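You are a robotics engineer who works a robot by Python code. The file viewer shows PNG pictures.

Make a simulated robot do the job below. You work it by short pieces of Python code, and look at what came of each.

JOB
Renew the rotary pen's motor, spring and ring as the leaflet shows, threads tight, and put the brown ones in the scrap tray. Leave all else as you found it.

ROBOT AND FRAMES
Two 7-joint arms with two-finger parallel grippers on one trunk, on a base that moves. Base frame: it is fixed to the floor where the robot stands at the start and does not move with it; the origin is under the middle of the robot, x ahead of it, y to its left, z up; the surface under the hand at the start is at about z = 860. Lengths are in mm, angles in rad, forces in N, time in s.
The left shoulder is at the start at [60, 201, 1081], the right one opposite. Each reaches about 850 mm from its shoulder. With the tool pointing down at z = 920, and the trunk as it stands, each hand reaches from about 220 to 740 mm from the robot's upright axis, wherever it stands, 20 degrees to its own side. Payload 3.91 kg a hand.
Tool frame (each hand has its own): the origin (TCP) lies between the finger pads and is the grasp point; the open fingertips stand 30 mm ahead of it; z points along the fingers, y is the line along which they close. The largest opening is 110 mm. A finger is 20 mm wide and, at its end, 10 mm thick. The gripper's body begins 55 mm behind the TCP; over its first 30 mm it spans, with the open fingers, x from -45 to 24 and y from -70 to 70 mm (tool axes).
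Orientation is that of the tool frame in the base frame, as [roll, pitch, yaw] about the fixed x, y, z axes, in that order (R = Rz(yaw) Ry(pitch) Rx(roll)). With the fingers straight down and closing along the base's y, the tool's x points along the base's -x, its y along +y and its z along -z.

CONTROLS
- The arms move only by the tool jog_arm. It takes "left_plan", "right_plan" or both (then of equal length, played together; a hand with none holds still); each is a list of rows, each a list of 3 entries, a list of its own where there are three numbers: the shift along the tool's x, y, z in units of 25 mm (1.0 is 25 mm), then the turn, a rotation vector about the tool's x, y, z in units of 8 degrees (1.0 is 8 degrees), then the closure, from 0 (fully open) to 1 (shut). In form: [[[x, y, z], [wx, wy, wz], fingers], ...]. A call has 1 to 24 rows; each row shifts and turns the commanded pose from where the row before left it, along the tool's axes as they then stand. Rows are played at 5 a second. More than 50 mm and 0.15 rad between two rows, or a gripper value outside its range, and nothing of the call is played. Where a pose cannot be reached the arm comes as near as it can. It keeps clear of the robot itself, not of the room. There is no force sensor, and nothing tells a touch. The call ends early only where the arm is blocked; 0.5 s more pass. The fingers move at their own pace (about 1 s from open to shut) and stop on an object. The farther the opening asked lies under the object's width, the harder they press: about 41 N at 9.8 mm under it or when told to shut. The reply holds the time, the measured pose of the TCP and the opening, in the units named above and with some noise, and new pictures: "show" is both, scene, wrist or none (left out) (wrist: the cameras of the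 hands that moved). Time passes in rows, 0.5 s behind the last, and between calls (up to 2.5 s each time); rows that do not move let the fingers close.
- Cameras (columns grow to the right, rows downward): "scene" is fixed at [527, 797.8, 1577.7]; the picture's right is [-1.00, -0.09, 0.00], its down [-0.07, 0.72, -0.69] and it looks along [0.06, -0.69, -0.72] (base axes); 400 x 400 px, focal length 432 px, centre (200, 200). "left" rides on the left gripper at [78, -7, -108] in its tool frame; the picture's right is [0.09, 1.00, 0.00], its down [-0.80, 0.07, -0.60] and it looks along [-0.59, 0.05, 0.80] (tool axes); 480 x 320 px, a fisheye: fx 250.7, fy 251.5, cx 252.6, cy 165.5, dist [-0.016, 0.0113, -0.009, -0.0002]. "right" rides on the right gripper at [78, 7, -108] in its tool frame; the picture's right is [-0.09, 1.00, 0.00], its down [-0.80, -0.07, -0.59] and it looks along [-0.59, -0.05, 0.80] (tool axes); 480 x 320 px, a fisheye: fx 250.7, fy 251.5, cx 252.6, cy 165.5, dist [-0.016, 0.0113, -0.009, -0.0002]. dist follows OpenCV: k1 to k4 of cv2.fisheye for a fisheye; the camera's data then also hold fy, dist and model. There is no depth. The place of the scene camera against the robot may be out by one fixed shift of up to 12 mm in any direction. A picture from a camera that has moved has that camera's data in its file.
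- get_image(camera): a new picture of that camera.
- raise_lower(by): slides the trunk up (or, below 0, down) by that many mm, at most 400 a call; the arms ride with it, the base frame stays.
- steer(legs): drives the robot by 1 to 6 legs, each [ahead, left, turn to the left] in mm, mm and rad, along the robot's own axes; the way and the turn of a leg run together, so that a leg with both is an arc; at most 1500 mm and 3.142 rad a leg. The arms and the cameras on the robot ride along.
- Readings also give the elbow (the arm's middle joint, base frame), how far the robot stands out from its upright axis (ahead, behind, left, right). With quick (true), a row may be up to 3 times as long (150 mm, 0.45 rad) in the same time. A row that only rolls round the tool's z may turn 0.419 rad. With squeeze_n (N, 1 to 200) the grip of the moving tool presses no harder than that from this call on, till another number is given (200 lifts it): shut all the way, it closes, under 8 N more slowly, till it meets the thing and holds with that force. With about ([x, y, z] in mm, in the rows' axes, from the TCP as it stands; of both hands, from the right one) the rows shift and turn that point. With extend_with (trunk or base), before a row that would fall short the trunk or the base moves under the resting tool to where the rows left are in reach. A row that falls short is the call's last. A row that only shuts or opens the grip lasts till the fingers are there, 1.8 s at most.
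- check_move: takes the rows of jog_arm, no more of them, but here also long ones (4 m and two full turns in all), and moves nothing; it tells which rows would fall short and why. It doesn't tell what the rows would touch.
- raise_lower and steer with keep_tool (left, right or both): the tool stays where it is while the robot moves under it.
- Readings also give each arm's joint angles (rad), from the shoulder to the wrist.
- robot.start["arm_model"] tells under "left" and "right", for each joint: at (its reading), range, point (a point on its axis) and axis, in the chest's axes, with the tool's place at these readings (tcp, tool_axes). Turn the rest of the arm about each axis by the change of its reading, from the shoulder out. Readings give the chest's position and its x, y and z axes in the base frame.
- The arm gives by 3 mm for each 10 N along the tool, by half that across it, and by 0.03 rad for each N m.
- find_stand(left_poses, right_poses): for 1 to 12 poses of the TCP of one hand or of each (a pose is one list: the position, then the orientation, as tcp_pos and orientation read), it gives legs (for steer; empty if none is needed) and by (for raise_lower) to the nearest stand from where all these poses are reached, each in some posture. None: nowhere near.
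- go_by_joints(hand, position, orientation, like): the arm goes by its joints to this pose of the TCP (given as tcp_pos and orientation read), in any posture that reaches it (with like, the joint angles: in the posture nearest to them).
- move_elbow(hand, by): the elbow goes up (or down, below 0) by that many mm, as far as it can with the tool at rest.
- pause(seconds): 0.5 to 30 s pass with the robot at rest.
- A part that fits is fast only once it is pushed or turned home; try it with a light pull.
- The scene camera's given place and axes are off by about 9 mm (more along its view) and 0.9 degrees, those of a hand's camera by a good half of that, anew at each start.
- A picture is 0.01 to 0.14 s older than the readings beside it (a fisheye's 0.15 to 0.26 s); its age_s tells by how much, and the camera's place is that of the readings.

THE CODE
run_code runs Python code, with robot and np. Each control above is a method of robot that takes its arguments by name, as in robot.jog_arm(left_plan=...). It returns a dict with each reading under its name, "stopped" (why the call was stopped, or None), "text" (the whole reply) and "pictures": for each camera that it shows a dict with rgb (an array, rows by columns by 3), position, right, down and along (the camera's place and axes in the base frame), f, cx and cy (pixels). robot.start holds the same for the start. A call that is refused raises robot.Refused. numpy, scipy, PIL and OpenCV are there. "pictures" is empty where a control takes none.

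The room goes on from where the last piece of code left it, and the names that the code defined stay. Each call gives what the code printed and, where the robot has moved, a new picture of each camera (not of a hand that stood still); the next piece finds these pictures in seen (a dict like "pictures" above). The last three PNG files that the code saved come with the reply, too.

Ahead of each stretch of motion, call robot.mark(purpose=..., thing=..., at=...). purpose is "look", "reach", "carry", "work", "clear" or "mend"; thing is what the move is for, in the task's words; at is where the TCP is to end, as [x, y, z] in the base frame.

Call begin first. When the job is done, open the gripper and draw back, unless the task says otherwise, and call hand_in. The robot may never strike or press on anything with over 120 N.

Request:
begin()

```text
The code runs in /workdir/runs/start0.
time: 0.0
left_tcp_pos: [441.4, 262.7, 1195.6]
left_orientation: [3.14, -0.002, 3.14]
left_grip_width: 110.3
left_joint angles: [-0.148, 0.215, -0.012, 1.381, -0.344, 1.593, 0.138]
left_elbow: [132.1, 305.4, 1392.3]
right_tcp_pos: [430.0, -117.2, 1214.2]
right_orientation: [-3.141, 0.0, -3.141]
right_grip_width: 109.9
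right_joint angles: [-0.705, 0.33, -0.298, 1.351, -0.223, 1.618, 0.419]
right_elbow: [143.1, -245.8, 1407.5]
trunk travel left (down, up): [-525.0, 65.0]
robot x, y, heading: [-2.7, -0.0, -0.004]
stands out: [487.0, 287.0, 370.0, 315.0]
chest position: [1.4, -0.3, 1081.8]
chest axes: [[1.0, 0.0, -0.0016], [0.0, 1.0, -0.0004], [0.0016, 0.0004, 1.0]]
at 0 s; pictures: scene, right, left
```

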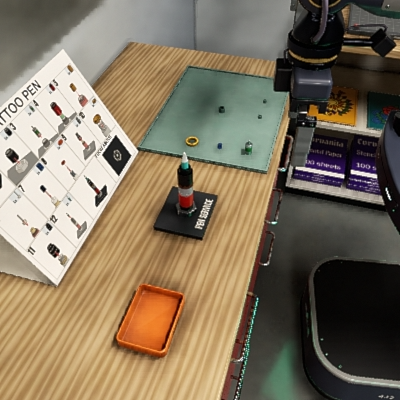

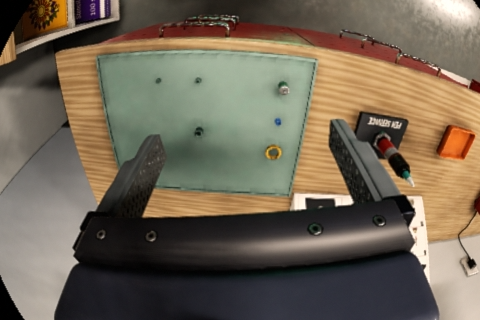

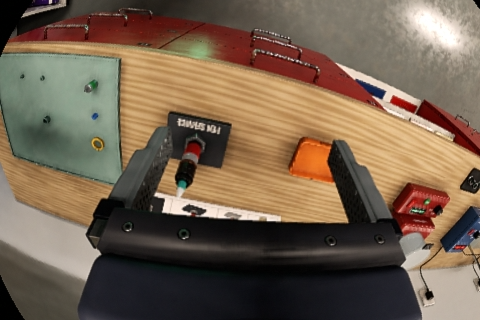

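```python
import numpy as np, cv2
from PIL import Image
print(robot.start.keys())
print(robot.start['arm_model'])
for k,v in robot.start['pictures'].items():
    print(k,{a:b for a,b in v.items() if a!='rgb'})
def save(p,name,box=None,s=3):
    im=Image.fromarray(p['rgb'] if isinstance(p,dict) else p)
    if box: im=im.crop(box)
    im=im.resize((int(im.width*s),int(im.height*s)),Image.LANCZOS); im.save(name)
S=robot.start['pictures']
save(S['scene'],'a.png',(0,40,150,300),5)
save(S['scene'],'b.png',(130,60,300,260),6)
save(S['right'],'c.png',None,3)
```

```text
dict_keys(['stopped', 'text', 'time', 'left_tcp_pos', 'left_orientation', 'left_grip_width', 'left_joint angles', 'left_elbow', 'right_tcp_pos', 'right_orientation', 'right_grip_width', 'right_joint angles', 'right_elbow', 'trunk travel left (down, up)', 'robot x, y, heading', 'stands out', 'chest position', 'chest axes', 'pictures', 'arm_model'])
{'left': {'at': [-0.14853, 0.21485, -0.01169, 1.38021, -0.34435, 1.59436, 0.13718], 'range': [[-2.25147, 2.25147], [-1.46608, 2.05949], [-2.56563, 2.56563], [0.03491, 2.6529], [-2.86234, 2.86234], [-2.00713, 2.00713], [-3.00197, 3.00197]], 'point': [[58.5, 145.9, -150.8], [58.3, 201.0, 0.4], [79.5, 232.0, 94.6], [129.1, 304.1, 314.4], [227.9, 290.5, 317.0], [438.0, 261.5, 322.4], [438.2, 261.5, 252.4]], 'axis': [[-0.0015, 0.3426, 0.9395], [0.1485, 0.9291, -0.3386], [-0.2094, -0.305, -0.929], [0.1372, 0.9315, -0.3368], [-0.9903, 0.1366, -0.0256], [0.1367, 0.9906, 0.0007], [-0.0022, -0.0004, 1.0]], 'slides': [False, False, False, False, False, False, False], 'tcp': [438.5, 261.6, 117.4], 'tool_axes': [[-1.0, -0.0001, -0.0022], [-0.0001, 1.0, 0.0004], [0.0022, 0.0004, -1.0]]}, 'right': {'at': [-0.70511, 0.32917, -0.2988, 1.35071, -0.22427, 1.61757, 0.41958], 'range': [[-2.25147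, 2.25147], [-1.46608, 2.05949], [-2.56563, 2.56563], [0.03491, 2.6529], [-2.86234, 2.86234], [-2.00713, 2.00713], [-3.00197, 3.00197]], 'point': [[58.5, -146.5, -150.9], [58.3, -201.8, 0.2], [83.1, -214.8, 97.7], [141.0, -245.0, 325.1], [232.0, -204.4, 330.0], [425.5, -118.0, 340.4], [425.7, -117.9, 270.4]], 'axis': [[0.0015, 0.3432, -0.9393], [-0.6486, 0.7153, 0.2603], [0.2447, -0.128, 0.9611], [-0.4076, 0.8858, 0.2217], [0.912, 0.4073, 0.0491], [-0.4078, 0.9131, -0.0004], [0.0023, 0.0006, -1.0]], 'slides': [False, False, False, False, False, False, False], 'tcp': [426.0, -117.8, 135.4], 'tool_axes': [[-1.0, -0.0005, -0.0023], [-0.0005, 1.0, 0.0006], [0.0023, 0.0006, -1.0]]}}
scene {'position': array([ 527. ,  797.8, 1577.7]), 'right': array([-0.9958, -0.0917,  0.    ]), 'down': array([-0.0664,  0.7212, -0.6896]), 'along': array([ 0.0632, -0.6867, -0.7242]), 'f': 431.6, 'cx': 200.0, 'cy': 200.0, 'age_s': 0.08}
right {'position': array([ 352.1, -110.1, 1322.8]), 'right': array([ 0.0874,  0.9962, -0.002 ]), 'down': array([ 0.8009, -0.0691,  0.5948]), 'along': array([ 0.5924, -0.0536, -0.8039]), 'f': 250.7, 'cx': 252.6, 'cy': 165.5, 'fy': 251.5, 'dist': array([-0.016 ,  0.0113, -0.009 , -0.0002]), 'model': 'fisheye', 'age_s': 0.213}
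left {'position': array([ 364.1,  255.2, 1303.3]), 'right': array([-8.88e-02,  9.96e-01, -6.00e-04]), 'down': array([0.8015, 0.0718, 0.5937]), 'along': array([ 0.5914,  0.0522, -0.8047]), 'f': 250.7, 'cx': 252.6, 'cy': 165.5, 'fy': 251.5, 'dist': array([-0.016 ,  0.0113, -0.009 , -0.0002]), 'model': 'fisheye', 'age_s': 0.218}
at 0 s; pictures: a.png, b.png, c.png
```

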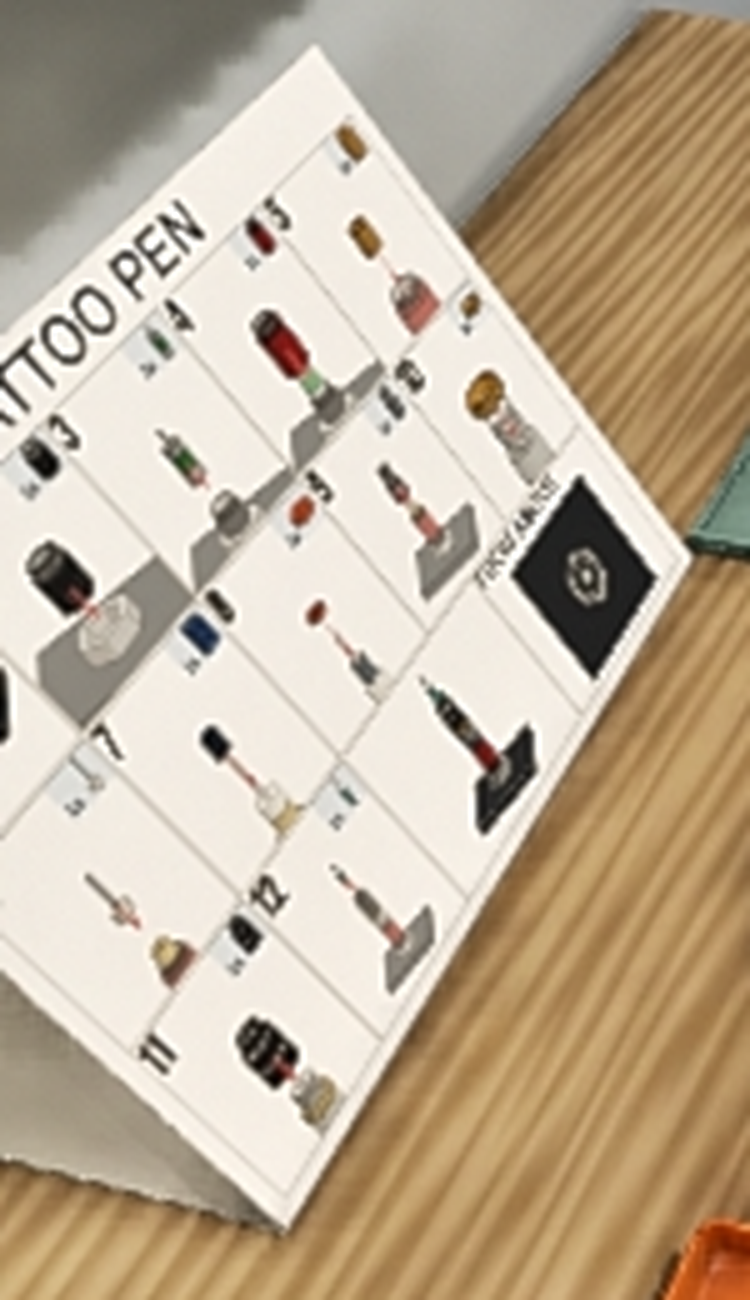

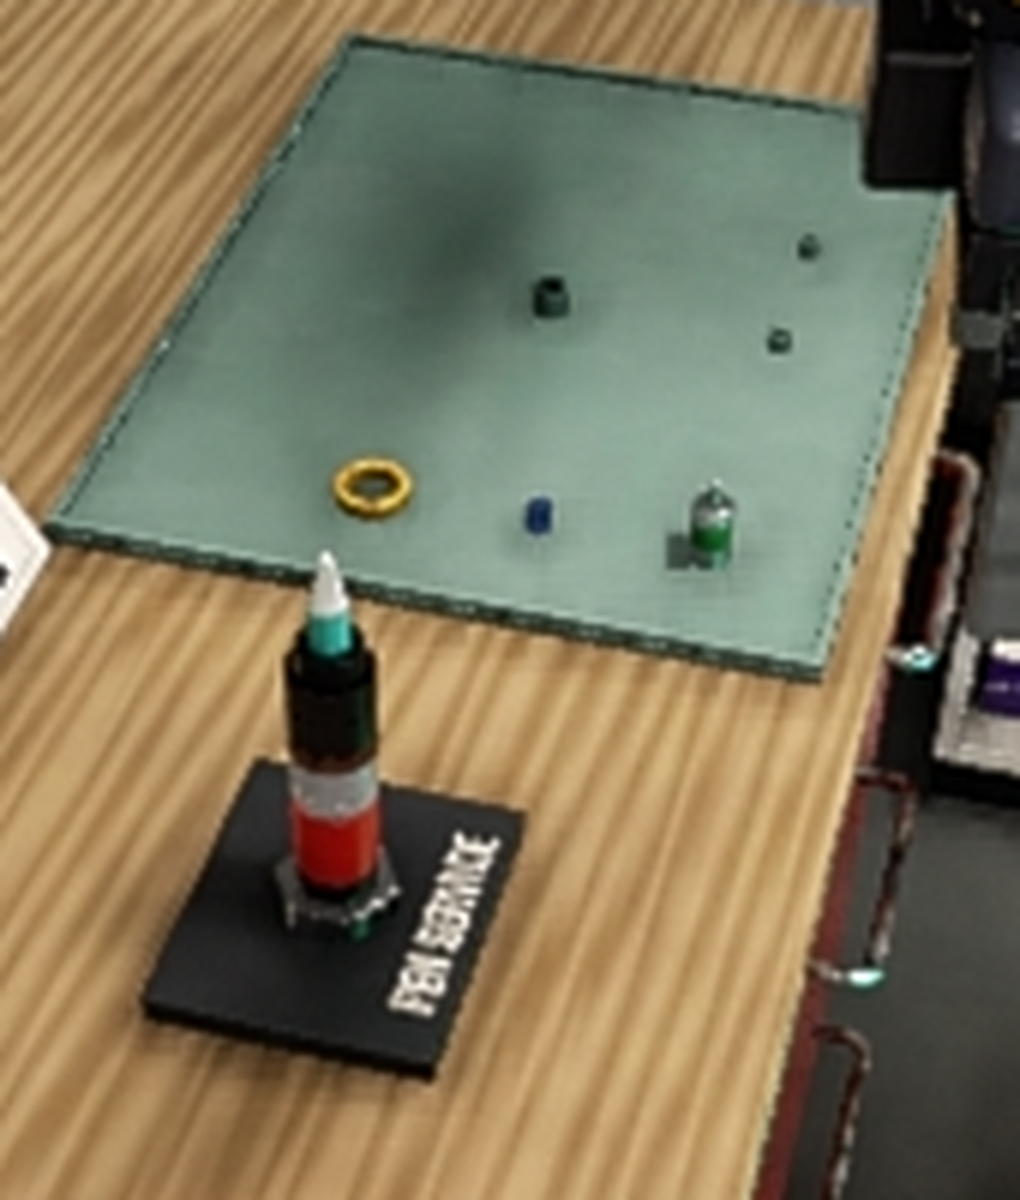

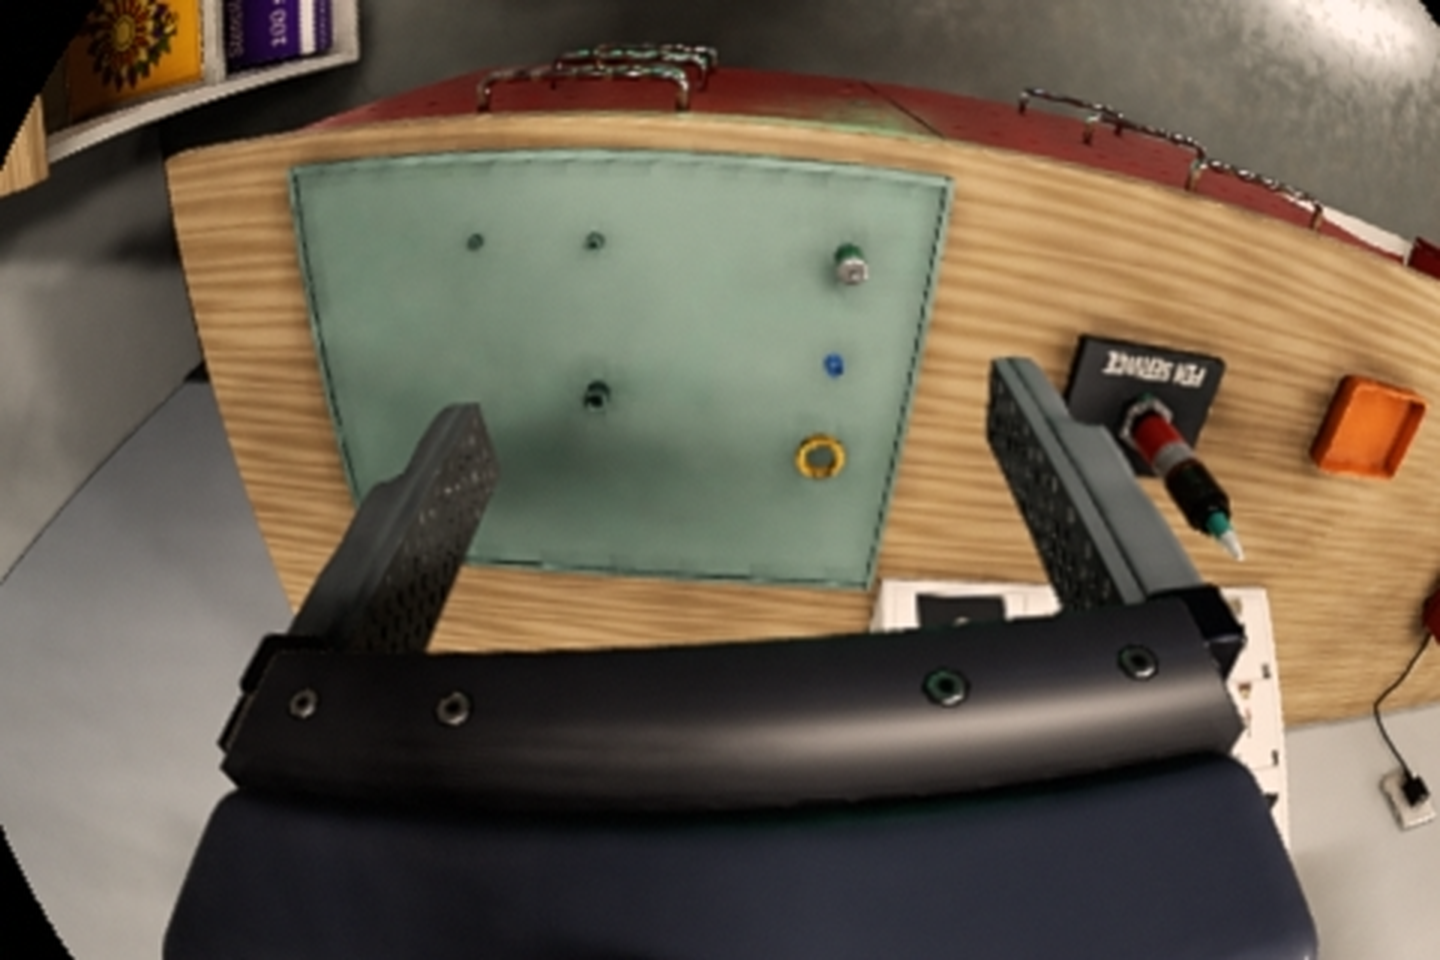

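```python
from scipy.spatial.transform import Rotation as Rot
np.set_printoptions(precision=2,suppress=True,linewidth=160)
def ray(p,u,v):
    if p.get('model')=='fisheye':
        x=(u-p['cx'])/p['f']; y=(v-p['cy'])/p['fy']; td=np.hypot(x,y); k=p['dist']; t=td
        for _ in range(20):
            t=td/(1+k[0]*t**2+k[1]*t**4+k[2]*t**6+k[3]*t**8)
        s=np.sin(t)/max(td,1e-9); d=np.array([x*s,y*s,np.cos(t)])
    else:
        d=np.array([(u-p['cx'])/p['f'],(v-p['cy'])/p['f'],1.]); d/=np.linalg.norm(d)
    return d[0]*p['right']+d[1]*p['down']+d[2]*p['along']
def proj(p,P):
    P=np.asarray(P,float); q=P-p['position']; x=q@p['right']; y=q@p['down']; z=q@p['along']
    if p.get('model')=='fisheye':
        r=np.hypot(x,y); t=np.arctan2(r,z); k=p['dist']; td=t*(1+k[0]*t**2+k[1]*t**4+k[2]*t**6+k[3]*t**8)
        s=td/np.maximum(r,1e-9); return np.stack([p['cx']+p['f']*x*s,p['cy']+p['fy']*y*s],-1)
    return np.stack([p['cx']+p['f']*x/z,p['cy']+p['f']*y/z],-1)
def onz(p,u,v,z):
    d=ray(p,u,v); return p['position']+d*(z-p['position'][2])/d[2]
def tri(obs):
    A=np.zeros((3,3)); b=np.zeros(3)
    for p,u,v in obs:
        d=ray(p,u,v); M=np.eye(3)-np.outer(d,d); A+=M; b+=M@p['position']
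    X=np.linalg.solve(A,b); return X,[proj(p,X)-[u,v] for p,u,v in obs]
def avg(cam,n=8):
    L=[]
    for i in range(n):
        r=robot.get_image(camera=cam); p=r['pictures'][cam]; L.append(p['rgb'].astype(float))
    p=dict(p); p['rgb']=np.clip(np.mean(L,0),0,255).astype(np.uint8); return p
r=robot.get_image(camera='scene'); print(r.keys(), r['text'])
sc=S['scene'];R_=S['right'];L_=S['left']
print('ring',tri([(sc,192,141),(R_,273.5,152),(L_,97,144)]))
print('spring',tri([(sc,219.7,145.7),(R_,278,121.5),(L_,95,116)]))
print('motor top',tri([(sc,249,143),(R_,284,90),(L_,88,89)]))
print('tip',tri([(sc,184.3,152),(R_,413,186),(L_,178,196)]))
print('peg',tri([(sc,222,109),(R_,198.7,132),(L_,46,120)]))
for uv in [(64,49),(137,151),(57,286)]:
    print(uv,onz(sc,*uv,860))
print('tray',onz(sc,150,320,865))
save(L_,'c.png',None,3)
```

```text
dict_keys(['stopped', 'text', 'taken', 'pictures']) taken
ring (array([642.48, -84.9 , 873.97]), [array([-5.08, -2.1 ]), array([ 3.22, -3.52]), array([-2.42, -3.03])])
spring (array([571.09, -72.81, 872.34]), [array([-5.75, -1.77]), array([ 3.36, -3.99]), array([-2.57, -3.39])])
motor top (array([498.75, -61.22, 894.03]), [array([-6.41, -1.25]), array([ 3.53, -3.7 ]), array([-2.73, -4.53])])
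tip (array([ 625.44,  158.56, 1036.27]), [array([-4.62, -0.55]), array([ 3.43, -3.66]), array([-4.24, -1.34])])
peg (array([ 575.8 , -232.63,  877.97]), [array([-5.73, -2.54]), array([ 3.74, -4.61]), array([-2.43, -3.5 ])])
(64, 49) [1121.77 -554.75  860.  ]
(137, 151) [767.11 -41.33 860.  ]
(57, 286) [843.45 370.81 860.  ]
tray [651.58 427.76 865.  ]
at 0 s; pictures: c.png
```

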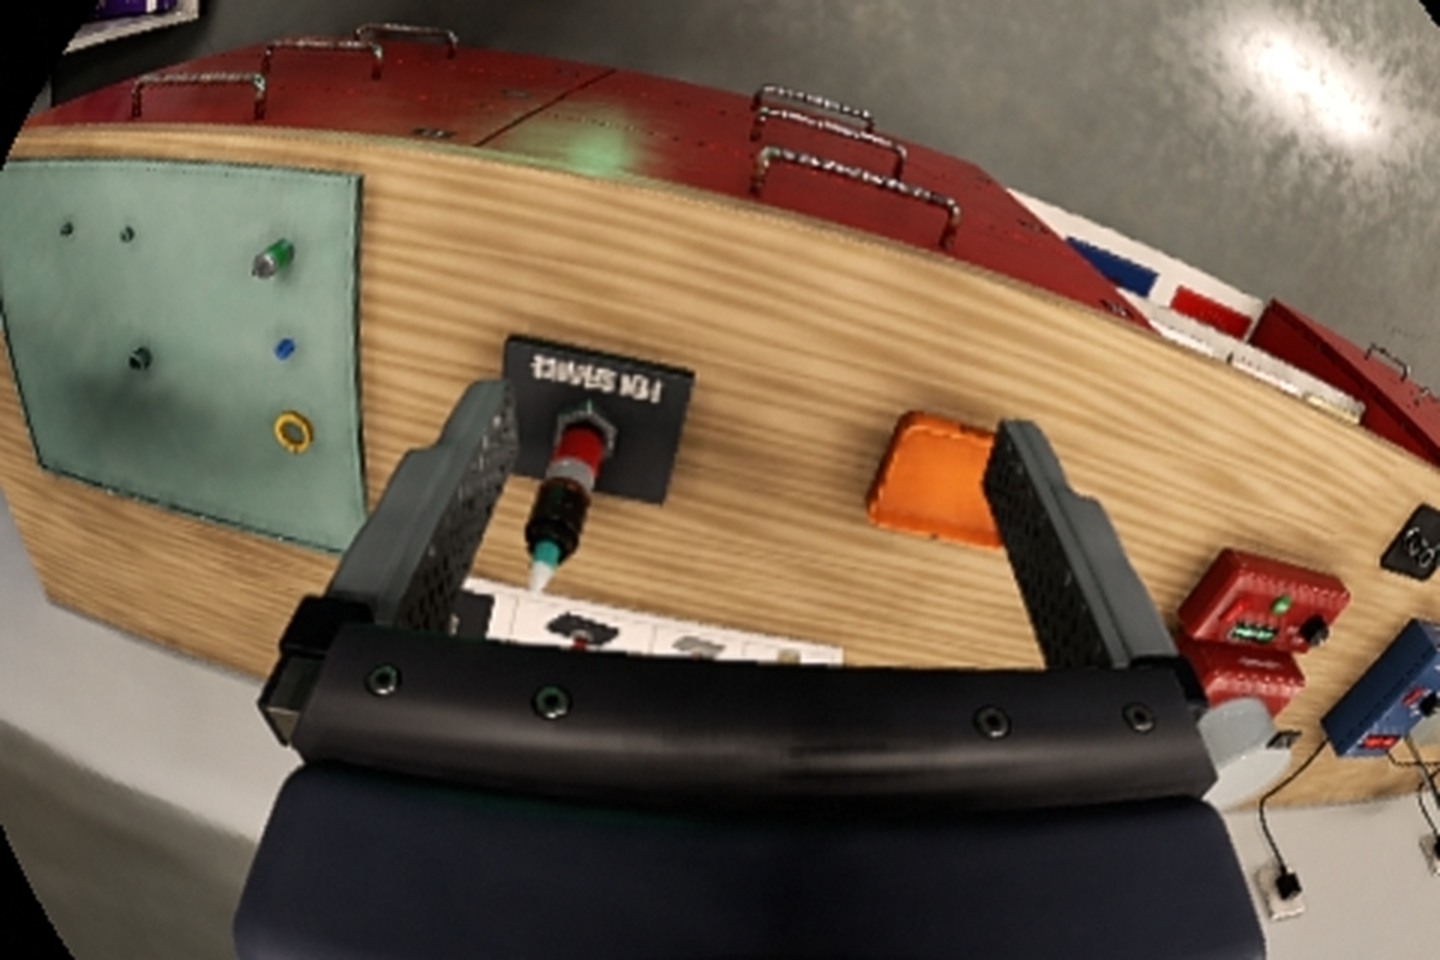

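```python
scA=avg('scene',16); RA=avg('right',8); LA=avg('left',8)
A=onz(sc,137,151,862);B=onz(sc,57,286,862)
u=(B-A)/np.linalg.norm(B-A); n=np.array([u[1],-u[0],0])
d=ray(sc,64,49); C=sc['position']+d*((A-sc['position'])@u)/(d@u)
print(A,B,C,np.linalg.norm(B-A),np.linalg.norm(C-A),np.degrees(np.arctan2((C-A)[2],(C-A)@n)))
def rect(p,O,U,V,w,h,s=3):
    a,b=np.meshgrid(np.arange(w*s)/s,np.arange(h*s)/s)
    P=O+a[...,None]*U+b[...,None]*V
    uv=proj(p,P).astype(np.float32)
    return cv2.remap(p['rgb'],uv[...,0],uv[...,1],cv2.INTER_CUBIC)
v=(C-A)/np.linalg.norm(C-A)
im=rect(scA,B+(C-A),-u,-v,int(np.linalg.norm(B-A)),int(np.linalg.norm(C-A)),3)
Image.fromarray(im).save('a.png')
save(scA,'b.png',None,3)
```

```text
[766.44 -38.99 862.  ] [842.57 372.   862.  ] [ 906.36  -64.91 1119.92] 417.97915579306397 294.57461633184624 61.113752868943344
at 0 s; pictures: a.png, b.png
```

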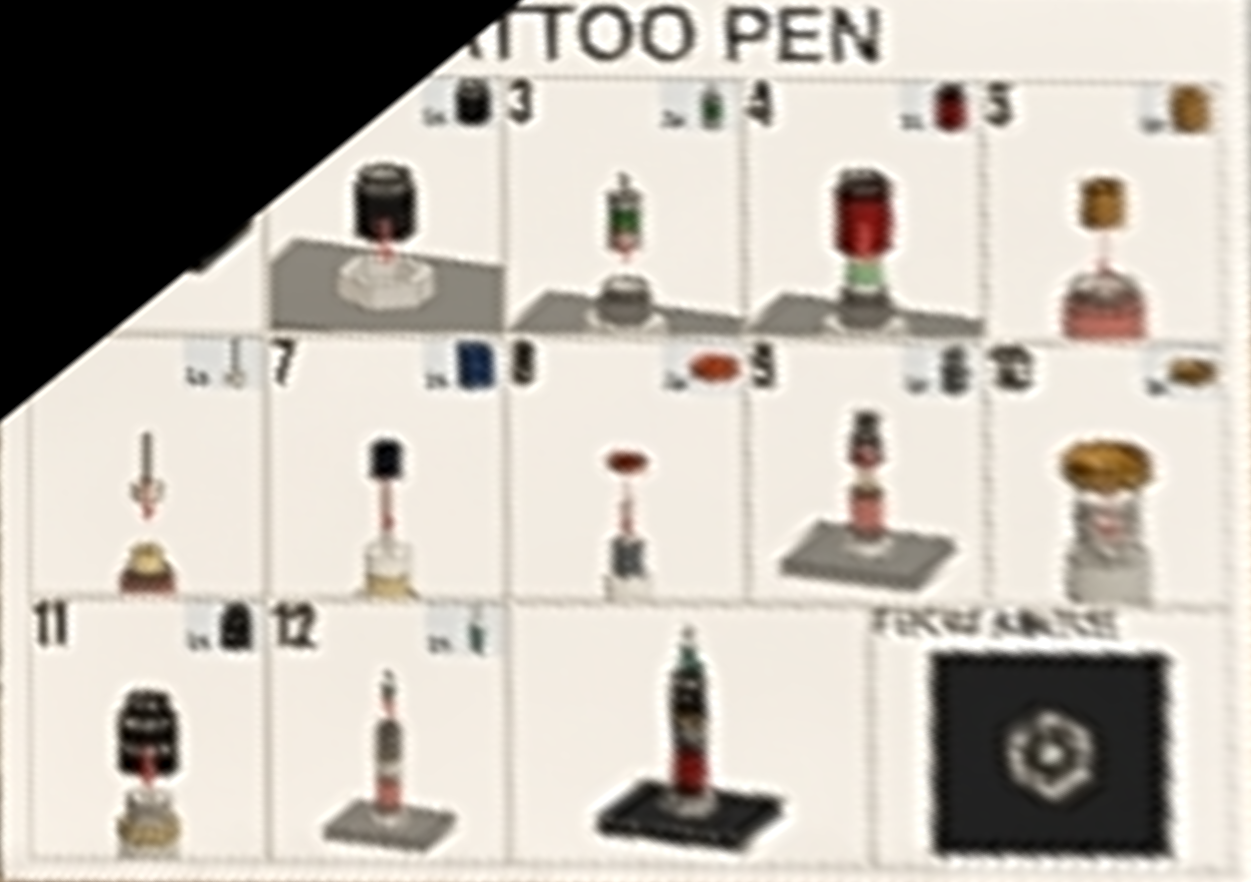

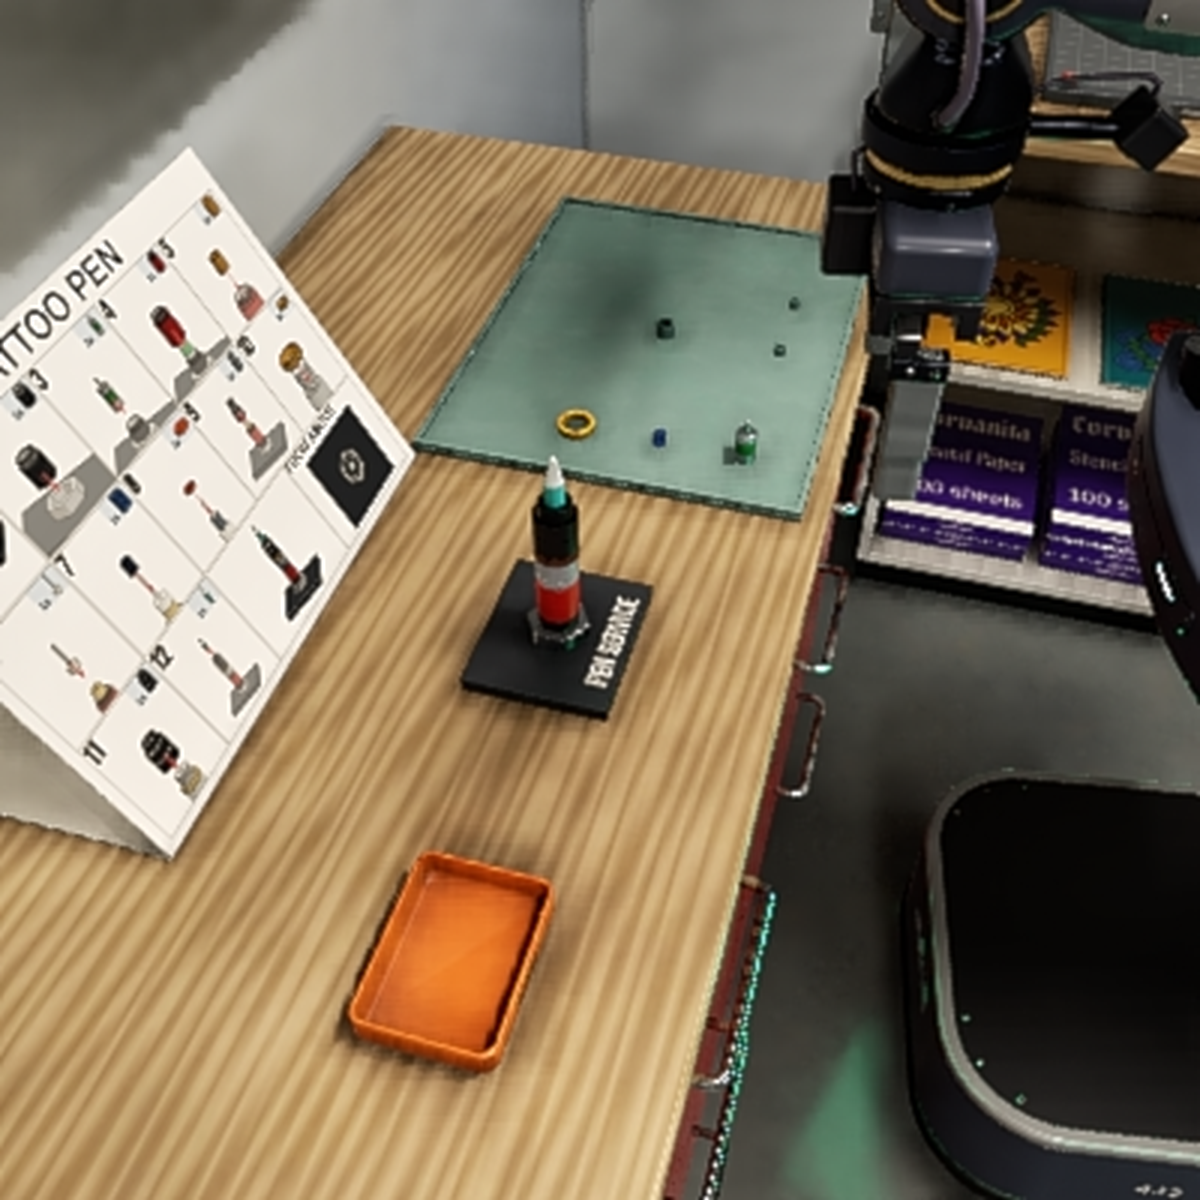

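```python
for uv in [(865,350),(770,720),(665,1200)]:
    print('edge sc',onz(sc,uv[0]/3,uv[1]/3,860))
for uv in [(180,155),(600,112),(1000,150),(1300,230)]:
    print('edge R',onz(R_,uv[0]/3,uv[1]/3,860))
for uv in [(200,125),(600,178),(900,242),(1200,345)]:
    print('edge L',onz(L_,uv[0]/3,uv[1]/3,860))
print('handle',tri([(R_,1022/3,92/3),(L_,762/3,92/3)]), tri([(R_,1200/3,155/3),(L_,768/3,152/3)]))
for z in (100,200,300): print(z,onz(sc,920/3,900/3,z),onz(sc,1100/3,1140/3,z),onz(sc,1100/3,780/3,z))
for nm,pts in dict(mat=[(567,198),(416,443),(800,515)],stand=[(520,562),(653,587),(607,710),(463,682)],tray=[(425,852),(555,880),(497,1068),(348,1022)]).items():
    print(nm,[onz(sc,a/3,b/3,865) for a,b in pts])
```

```text
edge sc [ 371.83 -227.92  860.  ]
edge sc [459.89 222.35 860.  ]
edge sc [514.93 552.25 860.  ]
edge R [ 345.78 -537.8   860.  ]
edge R [ 398.39 -210.67  860.  ]
edge R [439.47  32.77 860.  ]
edge R [482.76 282.7  860.  ]
edge L [ 410.12 -124.4   860.  ]
edge L [464.75 169.76 860.  ]
edge L [489.87 353.53 860.  ]
edge L [525.82 591.05 860.  ]
handle (array([470.96, 270.24, 201.55]), [array([-0.06, -0.02]), array([0.06, 0.02])]) (array([464.75, 272.13, 714.56]), [array([-0.03,  1.41]), array([ 0.19, -1.62])])
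100 [ 195.53 -108.67  100.  ] [ 17.25 182.46 100.  ] [ -68.66 -322.73  100.  ]
200 [217.96 -47.33 200.  ] [ 51.75 224.1  200.  ] [ -28.35 -246.9   200.  ]
300 [240.39  14.01 300.  ] [ 86.24 265.74 300.  ] [  11.96 -171.07  300.  ]
mat [array([ 679.57, -471.23,  865.  ]), array([763.71, -49.  , 865.  ]), array([436.45,  12.37, 865.  ])]
stand [array([655.25,  86.88, 865.  ]), array([549.96, 104.56, 865.  ]), array([574.5 , 227.91, 865.  ]), array([679.55, 211.84, 865.  ])]
tray [array([680.48, 354.49, 865.  ]), array([595.1 , 367.28, 865.  ]), array([613.7 , 491.23, 865.  ]), array([703.77, 472.  , 865.  ])]
at 0 s; pictures: none, as the robot has not moved
```

```python
N=np.array([0.9856,-0.169,0]);T=np.array([0.169,0.9856,0])
def nt(P): return np.array([P@N,P@T,P[2]])
for uv in [(975,165),(1010,190),(1265,302),(1275,300),(1439,400),(1150,325),(1370,350)]:
    print(uv,[nt(onz(L_,uv[0]/3,uv[1]/3,z)) for z in (0,100,400,700,860)])
save(LA,'a.png',(300,0,480,200),6)
```

```text
(975, 165) [array([450.64, 742.42,   0.  ]), array([440.28, 709.48, 100.  ]), array([409.23, 610.65, 400.  ]), array([378.18, 511.81, 700.  ]), array([361.62, 459.1 , 860.  ])]
(1010, 190) [array([471.82, 821.05,   0.  ]), array([459.85, 782.07, 100.  ]), array([423.92, 665.14, 400.  ]), array([387.98, 548.21, 700.  ]), array([368.82, 485.84, 860.  ])]
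(1265, 302) [array([ 466.06, 1478.76,    0.  ]), array([ 454.53, 1389.31,  100.  ]), array([ 419.92, 1120.99,  400.  ]), array([385.32, 852.66, 700.  ]), array([366.86, 709.55, 860.  ])]
(1275, 300) [array([ 451.17, 1503.21,    0.  ]), array([ 440.77, 1411.89,  100.  ]), array([ 409.6 , 1137.94,  400.  ]), array([378.42, 863.98, 700.  ]), array([361.8 , 717.87, 860.  ])]
(1439, 400) [array([ 448.86, 2282.07,    0.  ]), array([ 438.64, 2130.99,  100.  ]), array([ 408.  , 1677.76,  400.  ]), array([ 377.35, 1224.52,  700.  ]), array([361.01, 982.79, 860.  ])]
(1150, 325) [array([ 619.92, 1222.35,   -0.  ]), array([ 596.58, 1152.58,  100.  ]), array([526.56, 943.28, 400.  ]), array([456.54, 733.97, 700.  ]), array([419.19, 622.34, 860.  ])]
(1370, 350) [array([ 438.96, 1881.61,    0.  ]), array([ 429.5 , 1761.26,  100.  ]), array([ 401.14, 1400.2 ,  400.  ]), array([ 372.77, 1039.14,  700.  ]), array([357.64, 846.58, 860.  ])]
at 0 s; pictures: a.png
```

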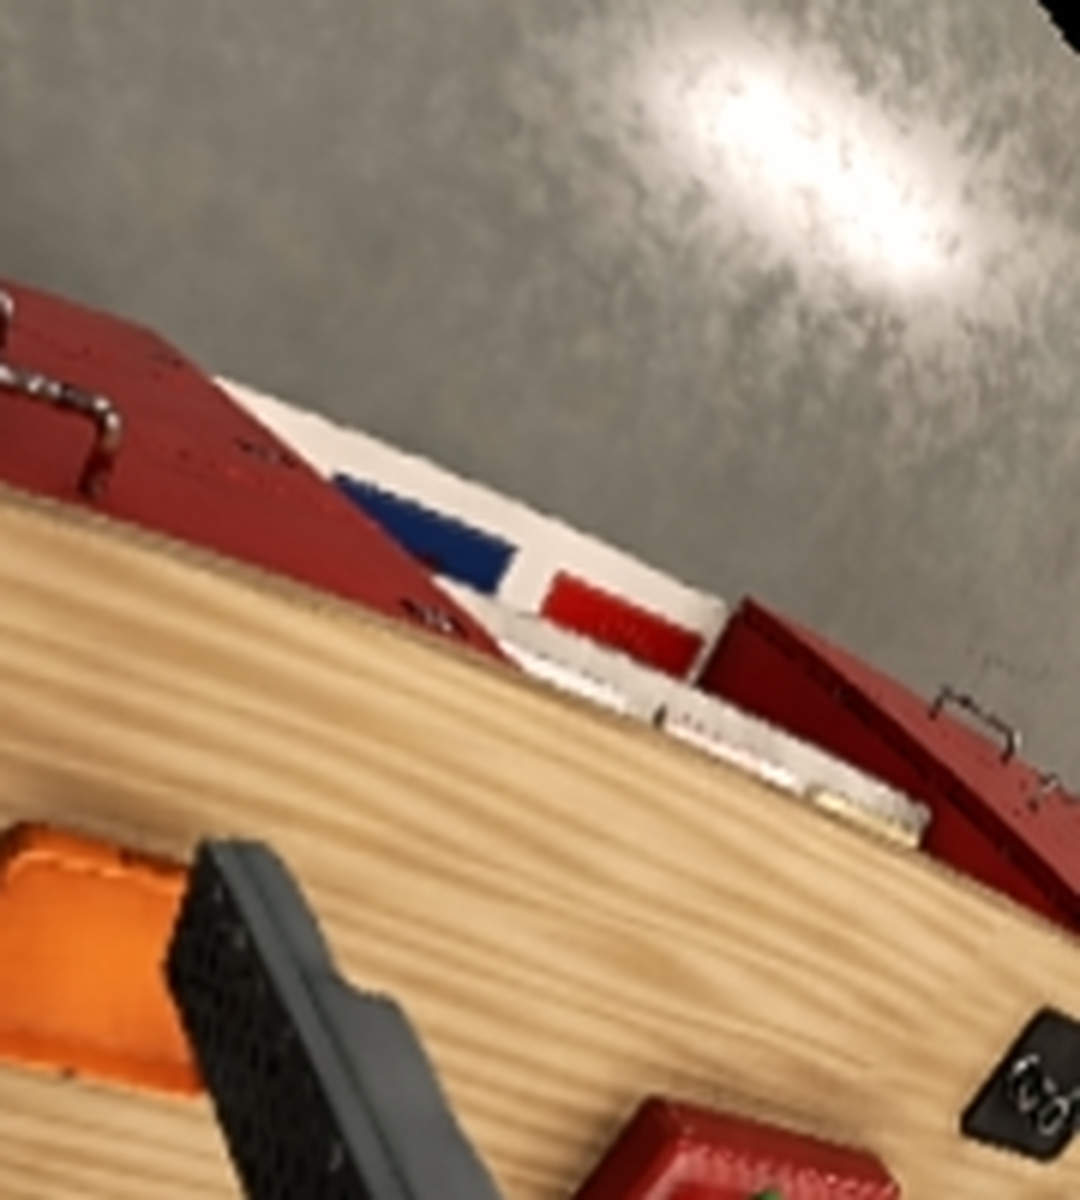

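```python
ps=[robot.get_image(camera='left')['pictures']['left'] for i in range(6)]
for p in ps: print(p['position'],np.array2string(p['along'],precision=4),p['age_s'])
def Rm(o): return Rot.from_euler('xyz',o).as_matrix()
def pose(r,h): return np.array(r[h+'_tcp_pos'],float),Rm(r[h+'_orientation'])
def W(n,t,z): return n*N+t*T+np.array([0,0,z])
Z=np.array([0,0,1.])
def down(yaw=0,pitch=0):
    # yaw (deg) about +z from 'camera toward the robot'; pitch (deg) swings the fingers forward
    R0=np.stack([-N,T,-Z],1)
    return Rot.from_rotvec(Z*np.radians(yaw)).as_matrix()@Rot.from_rotvec(-T*np.radians(pitch)).as_matrix()@R0
def eul(R): return list(Rot.from_matrix(R).as_euler('xyz'))
P=[list(W(*a))+eul(down()) for a in [(590,261,1100),(647,24,890),(607,-132,900),(490,-200,890),(570,500,920)]]
print(robot.find_stand(left_poses=P)['text'])
p0,R0=pose(robot.start,'left'); c=S['left']
print(R0.T@(c['position']-p0),R0.T@c['right'],R0.T@c['down'],R0.T@c['along'])
```

```text
[ 364.1  255.2 1303.3] [ 0.5914  0.0522 -0.8047] 0.218
[ 364.1  255.2 1303.3] [ 0.5914  0.0522 -0.8047] 0.218
[ 364.1  255.2 1303.3] [ 0.5914  0.0522 -0.8047] 0.218
[ 364.1  255.2 1303.3] [ 0.5914  0.0522 -0.8047] 0.218
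[ 364.1  255.2 1303.3] [ 0.5914  0.0522 -0.8047] 0.218
[ 364.1  255.2 1303.3] [ 0.5914  0.0522 -0.8047] 0.218
legs: [[75.0, 0.0, 0.0], [0.0, 0.0, -0.524]]
by: 0.0
[  77.5    -7.45 -107.56] [0.09 1.   0.  ] [-0.8   0.07 -0.6 ] [-0.59  0.05  0.8 ]
at 0 s; pictures: scene
```

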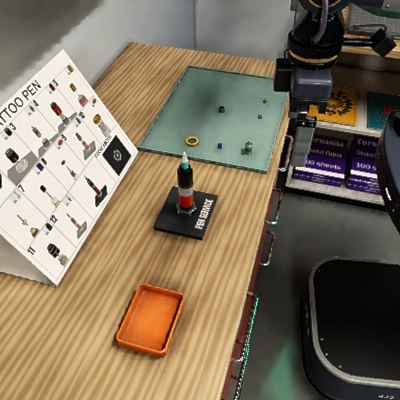

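```python
robot.mark(purpose='reach',thing='rotary pen',at=[541,134,1196])
r=robot.steer(legs=[[69,-45,-0.166]])
print(r['text'])
last=r
LB=avg('left',6);RB=avg('right',6)
save(LB,'a.png',None,3);save(RB,'b.png',None,3)
```

```text
time: 1.4
left_tcp_pos: [547.0, 134.1, 1196.5]
left_orientation: [-3.141, -0.003, 2.976]
left_grip_width: 110.3
left_joint angles: [-0.148, 0.216, -0.012, 1.379, -0.344, 1.595, 0.136]
left_elbow: [247.2, 227.1, 1396.5]
right_tcp_pos: [470.4, -236.7, 1214.0]
right_orientation: [3.142, -0.004, 2.977]
right_grip_width: 109.9
right_joint angles: [-0.705, 0.332, -0.298, 1.349, -0.223, 1.62, 0.419]
right_elbow: [165.1, -313.6, 1404.8]
trunk travel left (down, up): [-525.0, 65.0]
robot x, y, heading: [65.7, -51.6, -0.167]
stands out: [489.0, 287.0, 370.0, 315.0]
chest position: [68.5, -50.4, 1080.9]
chest axes: [[0.9862, -0.1654, -0.0022], [0.1654, 0.9862, -0.0001], [0.0021, -0.0003, 1.0]]
at 1 s; pictures: scene, right, left, a.png, b.png
```

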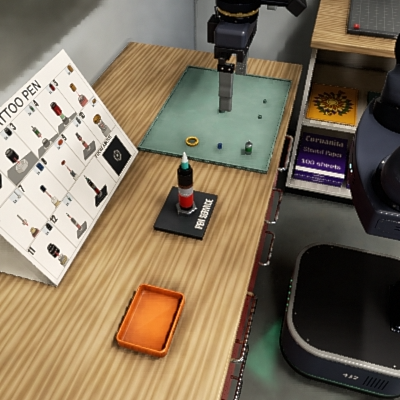

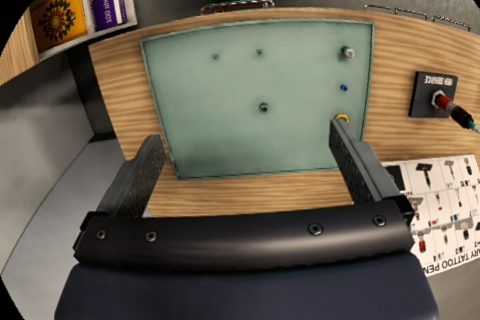

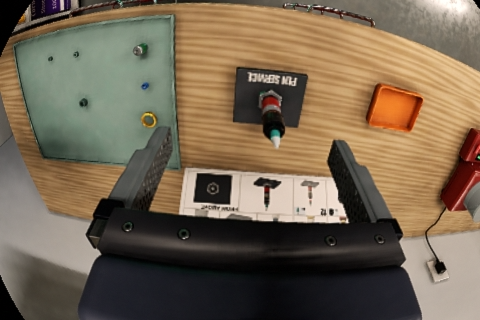

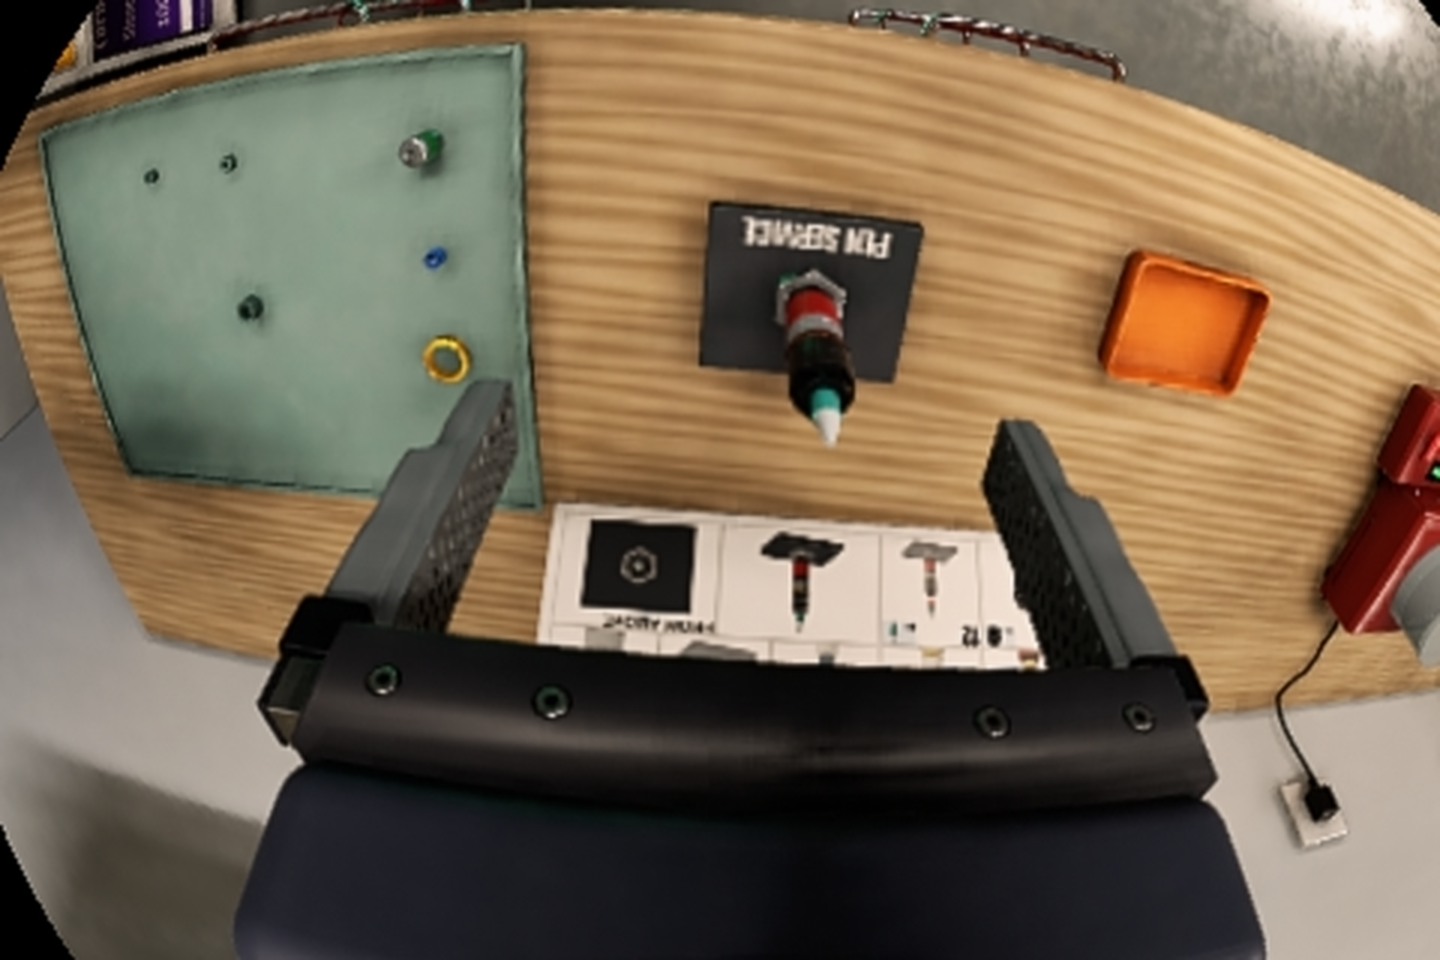

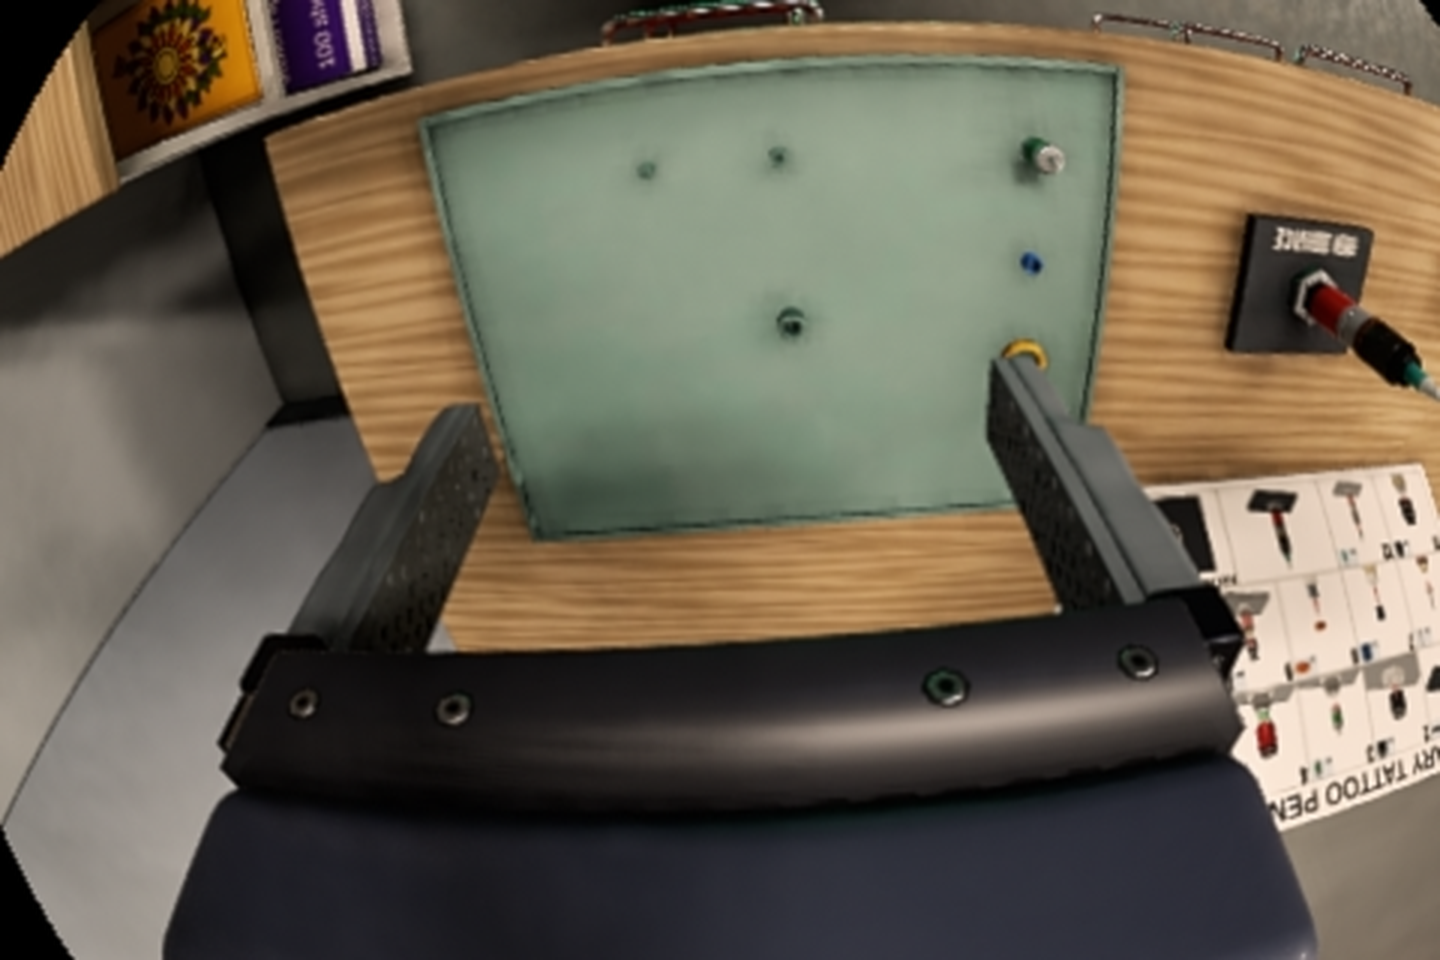

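```python
from scipy.optimize import least_squares
AM=robot.start['arm_model']
def fk(h,q,chest=None):
    m=AM[h]; R=np.eye(3); p=np.zeros(3); pts=[]
    for i in range(7):
        a=np.array(m['axis'][i]);a/=np.linalg.norm(a); o=np.array(m['point'][i])
        pts.append(R@o+p)
        Ri=Rot.from_rotvec(a*(q[i]-m['at'][i])).as_matrix()
        p=p+R@(o-Ri@o); R=R@Ri
    P=R@np.array(m['tcp'])+p; RR=R@np.array(m['tool_axes']).T
    if chest is not None:
        c,C=chest; P=C@P+c; RR=C@RR; pts=[C@x+c for x in pts]
    return P,RR,pts
def chest(r): return np.array(r['chest position']),np.array(r['chest axes']).T
for h in('left','right'):
    P,RR,pts=fk(h,last[h+'_joint angles'],chest(last)); print(P,last[h+'_tcp_pos'],pts[3],last[h+'_elbow']); print(RR,Rm(last[h+'_orientation']))
print(last['chest axes'])
```

```text
[ 544.72  135.15 1197.17] [547.0, 134.1, 1196.5] [ 247.15  227.95 1394.91] [247.2, 227.1, 1396.5]
[[-0.99  0.17 -0.  ]
 [ 0.17  0.99  0.  ]
 [ 0.    0.   -1.  ]] [[-0.99  0.16 -0.  ]
 [ 0.16  0.99 -0.  ]
 [ 0.   -0.   -1.  ]]
[ 469.47 -236.28 1215.04] [470.4, -236.7, 1214.0] [ 168.51 -314.91 1405.62] [165.1, -313.6, 1404.8]
[[-0.99  0.16 -0.  ]
 [ 0.16  0.99  0.  ]
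 [ 0.   -0.   -1.  ]] [[-0.99  0.16 -0.  ]
 [ 0.16  0.99  0.  ]
 [ 0.   -0.   -1.  ]]
[[0.9862, -0.1654, -0.0022], [0.1654, 0.9862, -0.0001], [0.0021, -0.0003, 1.0]]
at 1 s; pictures: none, as the robot has not moved
```

```python
def ik(h,P,R,q0,ch,w=1e-3):
    rg=np.array(AM[h]['range']); q0=np.clip(q0,rg[:,0]+.02,rg[:,1]-.02)
    def f(q):
        p,r,_=fk(h,q,ch); return np.r_[p-P,200*Rot.from_matrix(r.T@R).as_rotvec(),w*100*(q-q0)]
    s=least_squares(f,q0,bounds=(rg[:,0]+.01,rg[:,1]-.01)); return s.x,np.linalg.norm(s.fun[:6])
c0,C0=chest(last); print(nt(c0)); chN=(W(73,320,1081),C0)
PEN=np.array([590,261.])
def obs_pose(az,dist,zc,pitch):
    a=np.radians(az);D=np.cos(a)*N+np.sin(a)*T; b=np.radians(pitch)
    z=np.cos(b)*D+np.sin(b)*Z; x=-np.sin(b)*D+np.cos(b)*Z; R=np.stack([x,np.cross(z,x),z],1)
    cam=W(*PEN,zc)-dist*D
    return cam-R@np.array([78,0,-108.]),R
rng=np.random.default_rng(0)
for az in(-30,-45):
    P,R=obs_pose(az,215,1000,10); print(az,nt(P))
    rg=np.array(AM['left']['range'])
    for i in range(14):
        q,e=ik('left',P,R,rng.uniform(rg[:,0],rg[:,1]),chN)
        if e<1: print(q,nt(fk('left',q,chN)[2][3]))
for a in [(590,261,1100),(590,261,930),(647,24,890),(607,-132,900),(490,-200,890),(570,490,920)]:
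    q,e=ik('right',W(*a),down(),last['right_joint angles'],chN); print(a,q,e,nt(fk('right',q,chN)[2][3]))
```

```text
[  76.03  -38.1  1080.9 ]
-30 [507.63 308.54 941.94]
[-0.3   1.32 -0.07  2.22  2.85  1.96 -0.35] [ 443.22  459.55 1193.8 ]
[-0.91  1.52 -0.55  2.22 -2.85  1.96  0.39] [ 339.76  278.85 1189.55]
[ 0.43  1.5   0.53  2.22 -0.77 -1.54  2.09] [ 436.86  662.03 1056.9 ]
[-0.91  1.52 -0.55  2.22 -2.85  1.96  0.39] [ 339.76  278.85 1189.55]
[-0.79  1.45 -0.46  2.22  0.17 -2.   -2.91] [ 368.24  312.71 1200.7 ]
[-0.79  1.45 -0.46  2.22  0.17 -2.   -2.91] [ 368.24  312.72 1200.71]
[-0.79  1.45 -0.46  2.22  0.17 -2.   -2.91] [ 368.24  312.72 1200.71]
[-0.82  1.47 -0.49  2.22  0.2  -1.99 -2.87] [ 361.07  303.5  1198.3 ]
[ 0.87  1.86  0.84  2.22  2.23  1.07 -1.48] [337.43 721.43 904.1 ]
[ 1.04  2.05  0.92  2.22 -0.9  -0.86  1.46] [282.01 711.32 846.32]
[ 1.04  2.05  0.92  2.22 -0.9  -0.86  1.46] [282.01 711.32 846.32]
[ 0.83  1.82  0.81  2.22 -0.9  -1.13  1.71] [352.06 720.42 921.52]
-45 [522.74 328.23 941.94]
[ 0.72  1.42  0.64  2.15  2.06  1.01 -0.84] [ 380.06  747.27 1051.26]
[ 0.17  1.2   0.11  2.15  2.24  1.54 -0.48] [ 441.32  613.1  1177.22]
[ 1.11  1.85  0.99  2.15  2.13  0.46 -1.29] [274.18 764.24 895.29]
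[ 0.72  1.42  0.64  2.15 -1.08 -1.01  2.31] [ 381.24  746.2  1053.1 ]
[ 0.44  1.27  0.37  2.15 -1.01 -1.31  2.5 ] [ 422.37  684.81 1129.41]
[ 0.98  1.67  0.88  2.15  2.05  0.66 -1.08] [315.92 772.81 952.39]
[-1.1   1.97 -1.06  2.15 -2.68  2.    1.11] [ 274.22  216.61 1052.66]
(590, 261, 1100) [-0.59  0.68 -0.27  1.24 -0.16  1.37  0.41] 1.576297545330448e-05 [ 309.52  139.68 1367.96]
(590, 261, 930) [-0.48  0.88 -0.26  1.47 -0.17  0.92  0.42] 5.035345863604721e-05 [ 363.5   159.31 1323.97]
(647, 24, 890) [ 0.02  0.89 -0.25  1.27 -0.18  0.94 -0.07] 6.472576653588666e-05 [ 395.28   41.35 1278.52]
(607, -132, 900) [ 0.31  0.81 -0.26  1.2  -0.15  1.   -0.4 ] 9.114004154109242e-05 [ 365.93  -29.95 1274.73]
(490, -200, 890) [ 0.49  0.62 -0.3   1.48 -0.12  0.82 -0.64] 0.00014113725362638538 [ 306.59  -62.74 1306.78]
(570, 490, 920) [-0.78  1.27 -0.19  0.96 -0.09  1.15  0.75] 5.160289684925697e-05 [ 361.35  296.96 1253.68]
at 1 s; pictures: none, as the robot has not moved
```

```python
robot.mark(purpose='reach',thing='rotary pen',at=list(W(504,203,1214)))
r=robot.steer(legs=[[0,358,0]])
print(r['text']); last=r
print(nt(chest(r)[0]),nt(pose(r,'left')[0]),nt(pose(r,'right')[0]))
LC=avg('left',6);RC=avg('right',6)
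VIEWS=[('left',LA,robot.start),('right',RA,robot.start),('left',LB,None),('right',RB,None),('left',LC,r),('right',RC,r)]
save(RC,'b.png',None,3)
```

```text
time: 3.8
left_tcp_pos: [604.1, 484.6, 1196.3]
left_orientation: [-3.141, -0.001, 2.976]
left_grip_width: 110.3
left_joint angles: [-0.15, 0.216, -0.01, 1.381, -0.344, 1.595, 0.138]
left_elbow: [306.5, 582.1, 1396.1]
right_tcp_pos: [529.5, 112.7, 1215.0]
right_orientation: [3.142, -0.002, 2.977]
right_grip_width: 109.9
right_joint angles: [-0.703, 0.33, -0.3, 1.349, -0.225, 1.62, 0.419]
right_elbow: [225.8, 35.2, 1407.2]
trunk travel left (down, up): [-525.0, 65.0]
robot x, y, heading: [122.6, 300.3, -0.168]
stands out: [488.0, 287.0, 369.0, 316.0]
chest position: [126.9, 300.3, 1081.0]
chest axes: [[0.9863, -0.1649, -0.0016], [0.1649, 0.9863, 0.0004], [0.0015, -0.0006, 1.0]]
[  74.32  317.42 1081.  ] [ 513.5   579.71 1196.3 ] [ 502.83  200.56 1215.  ]
at 4 s; pictures: scene, right, left, b.png
```

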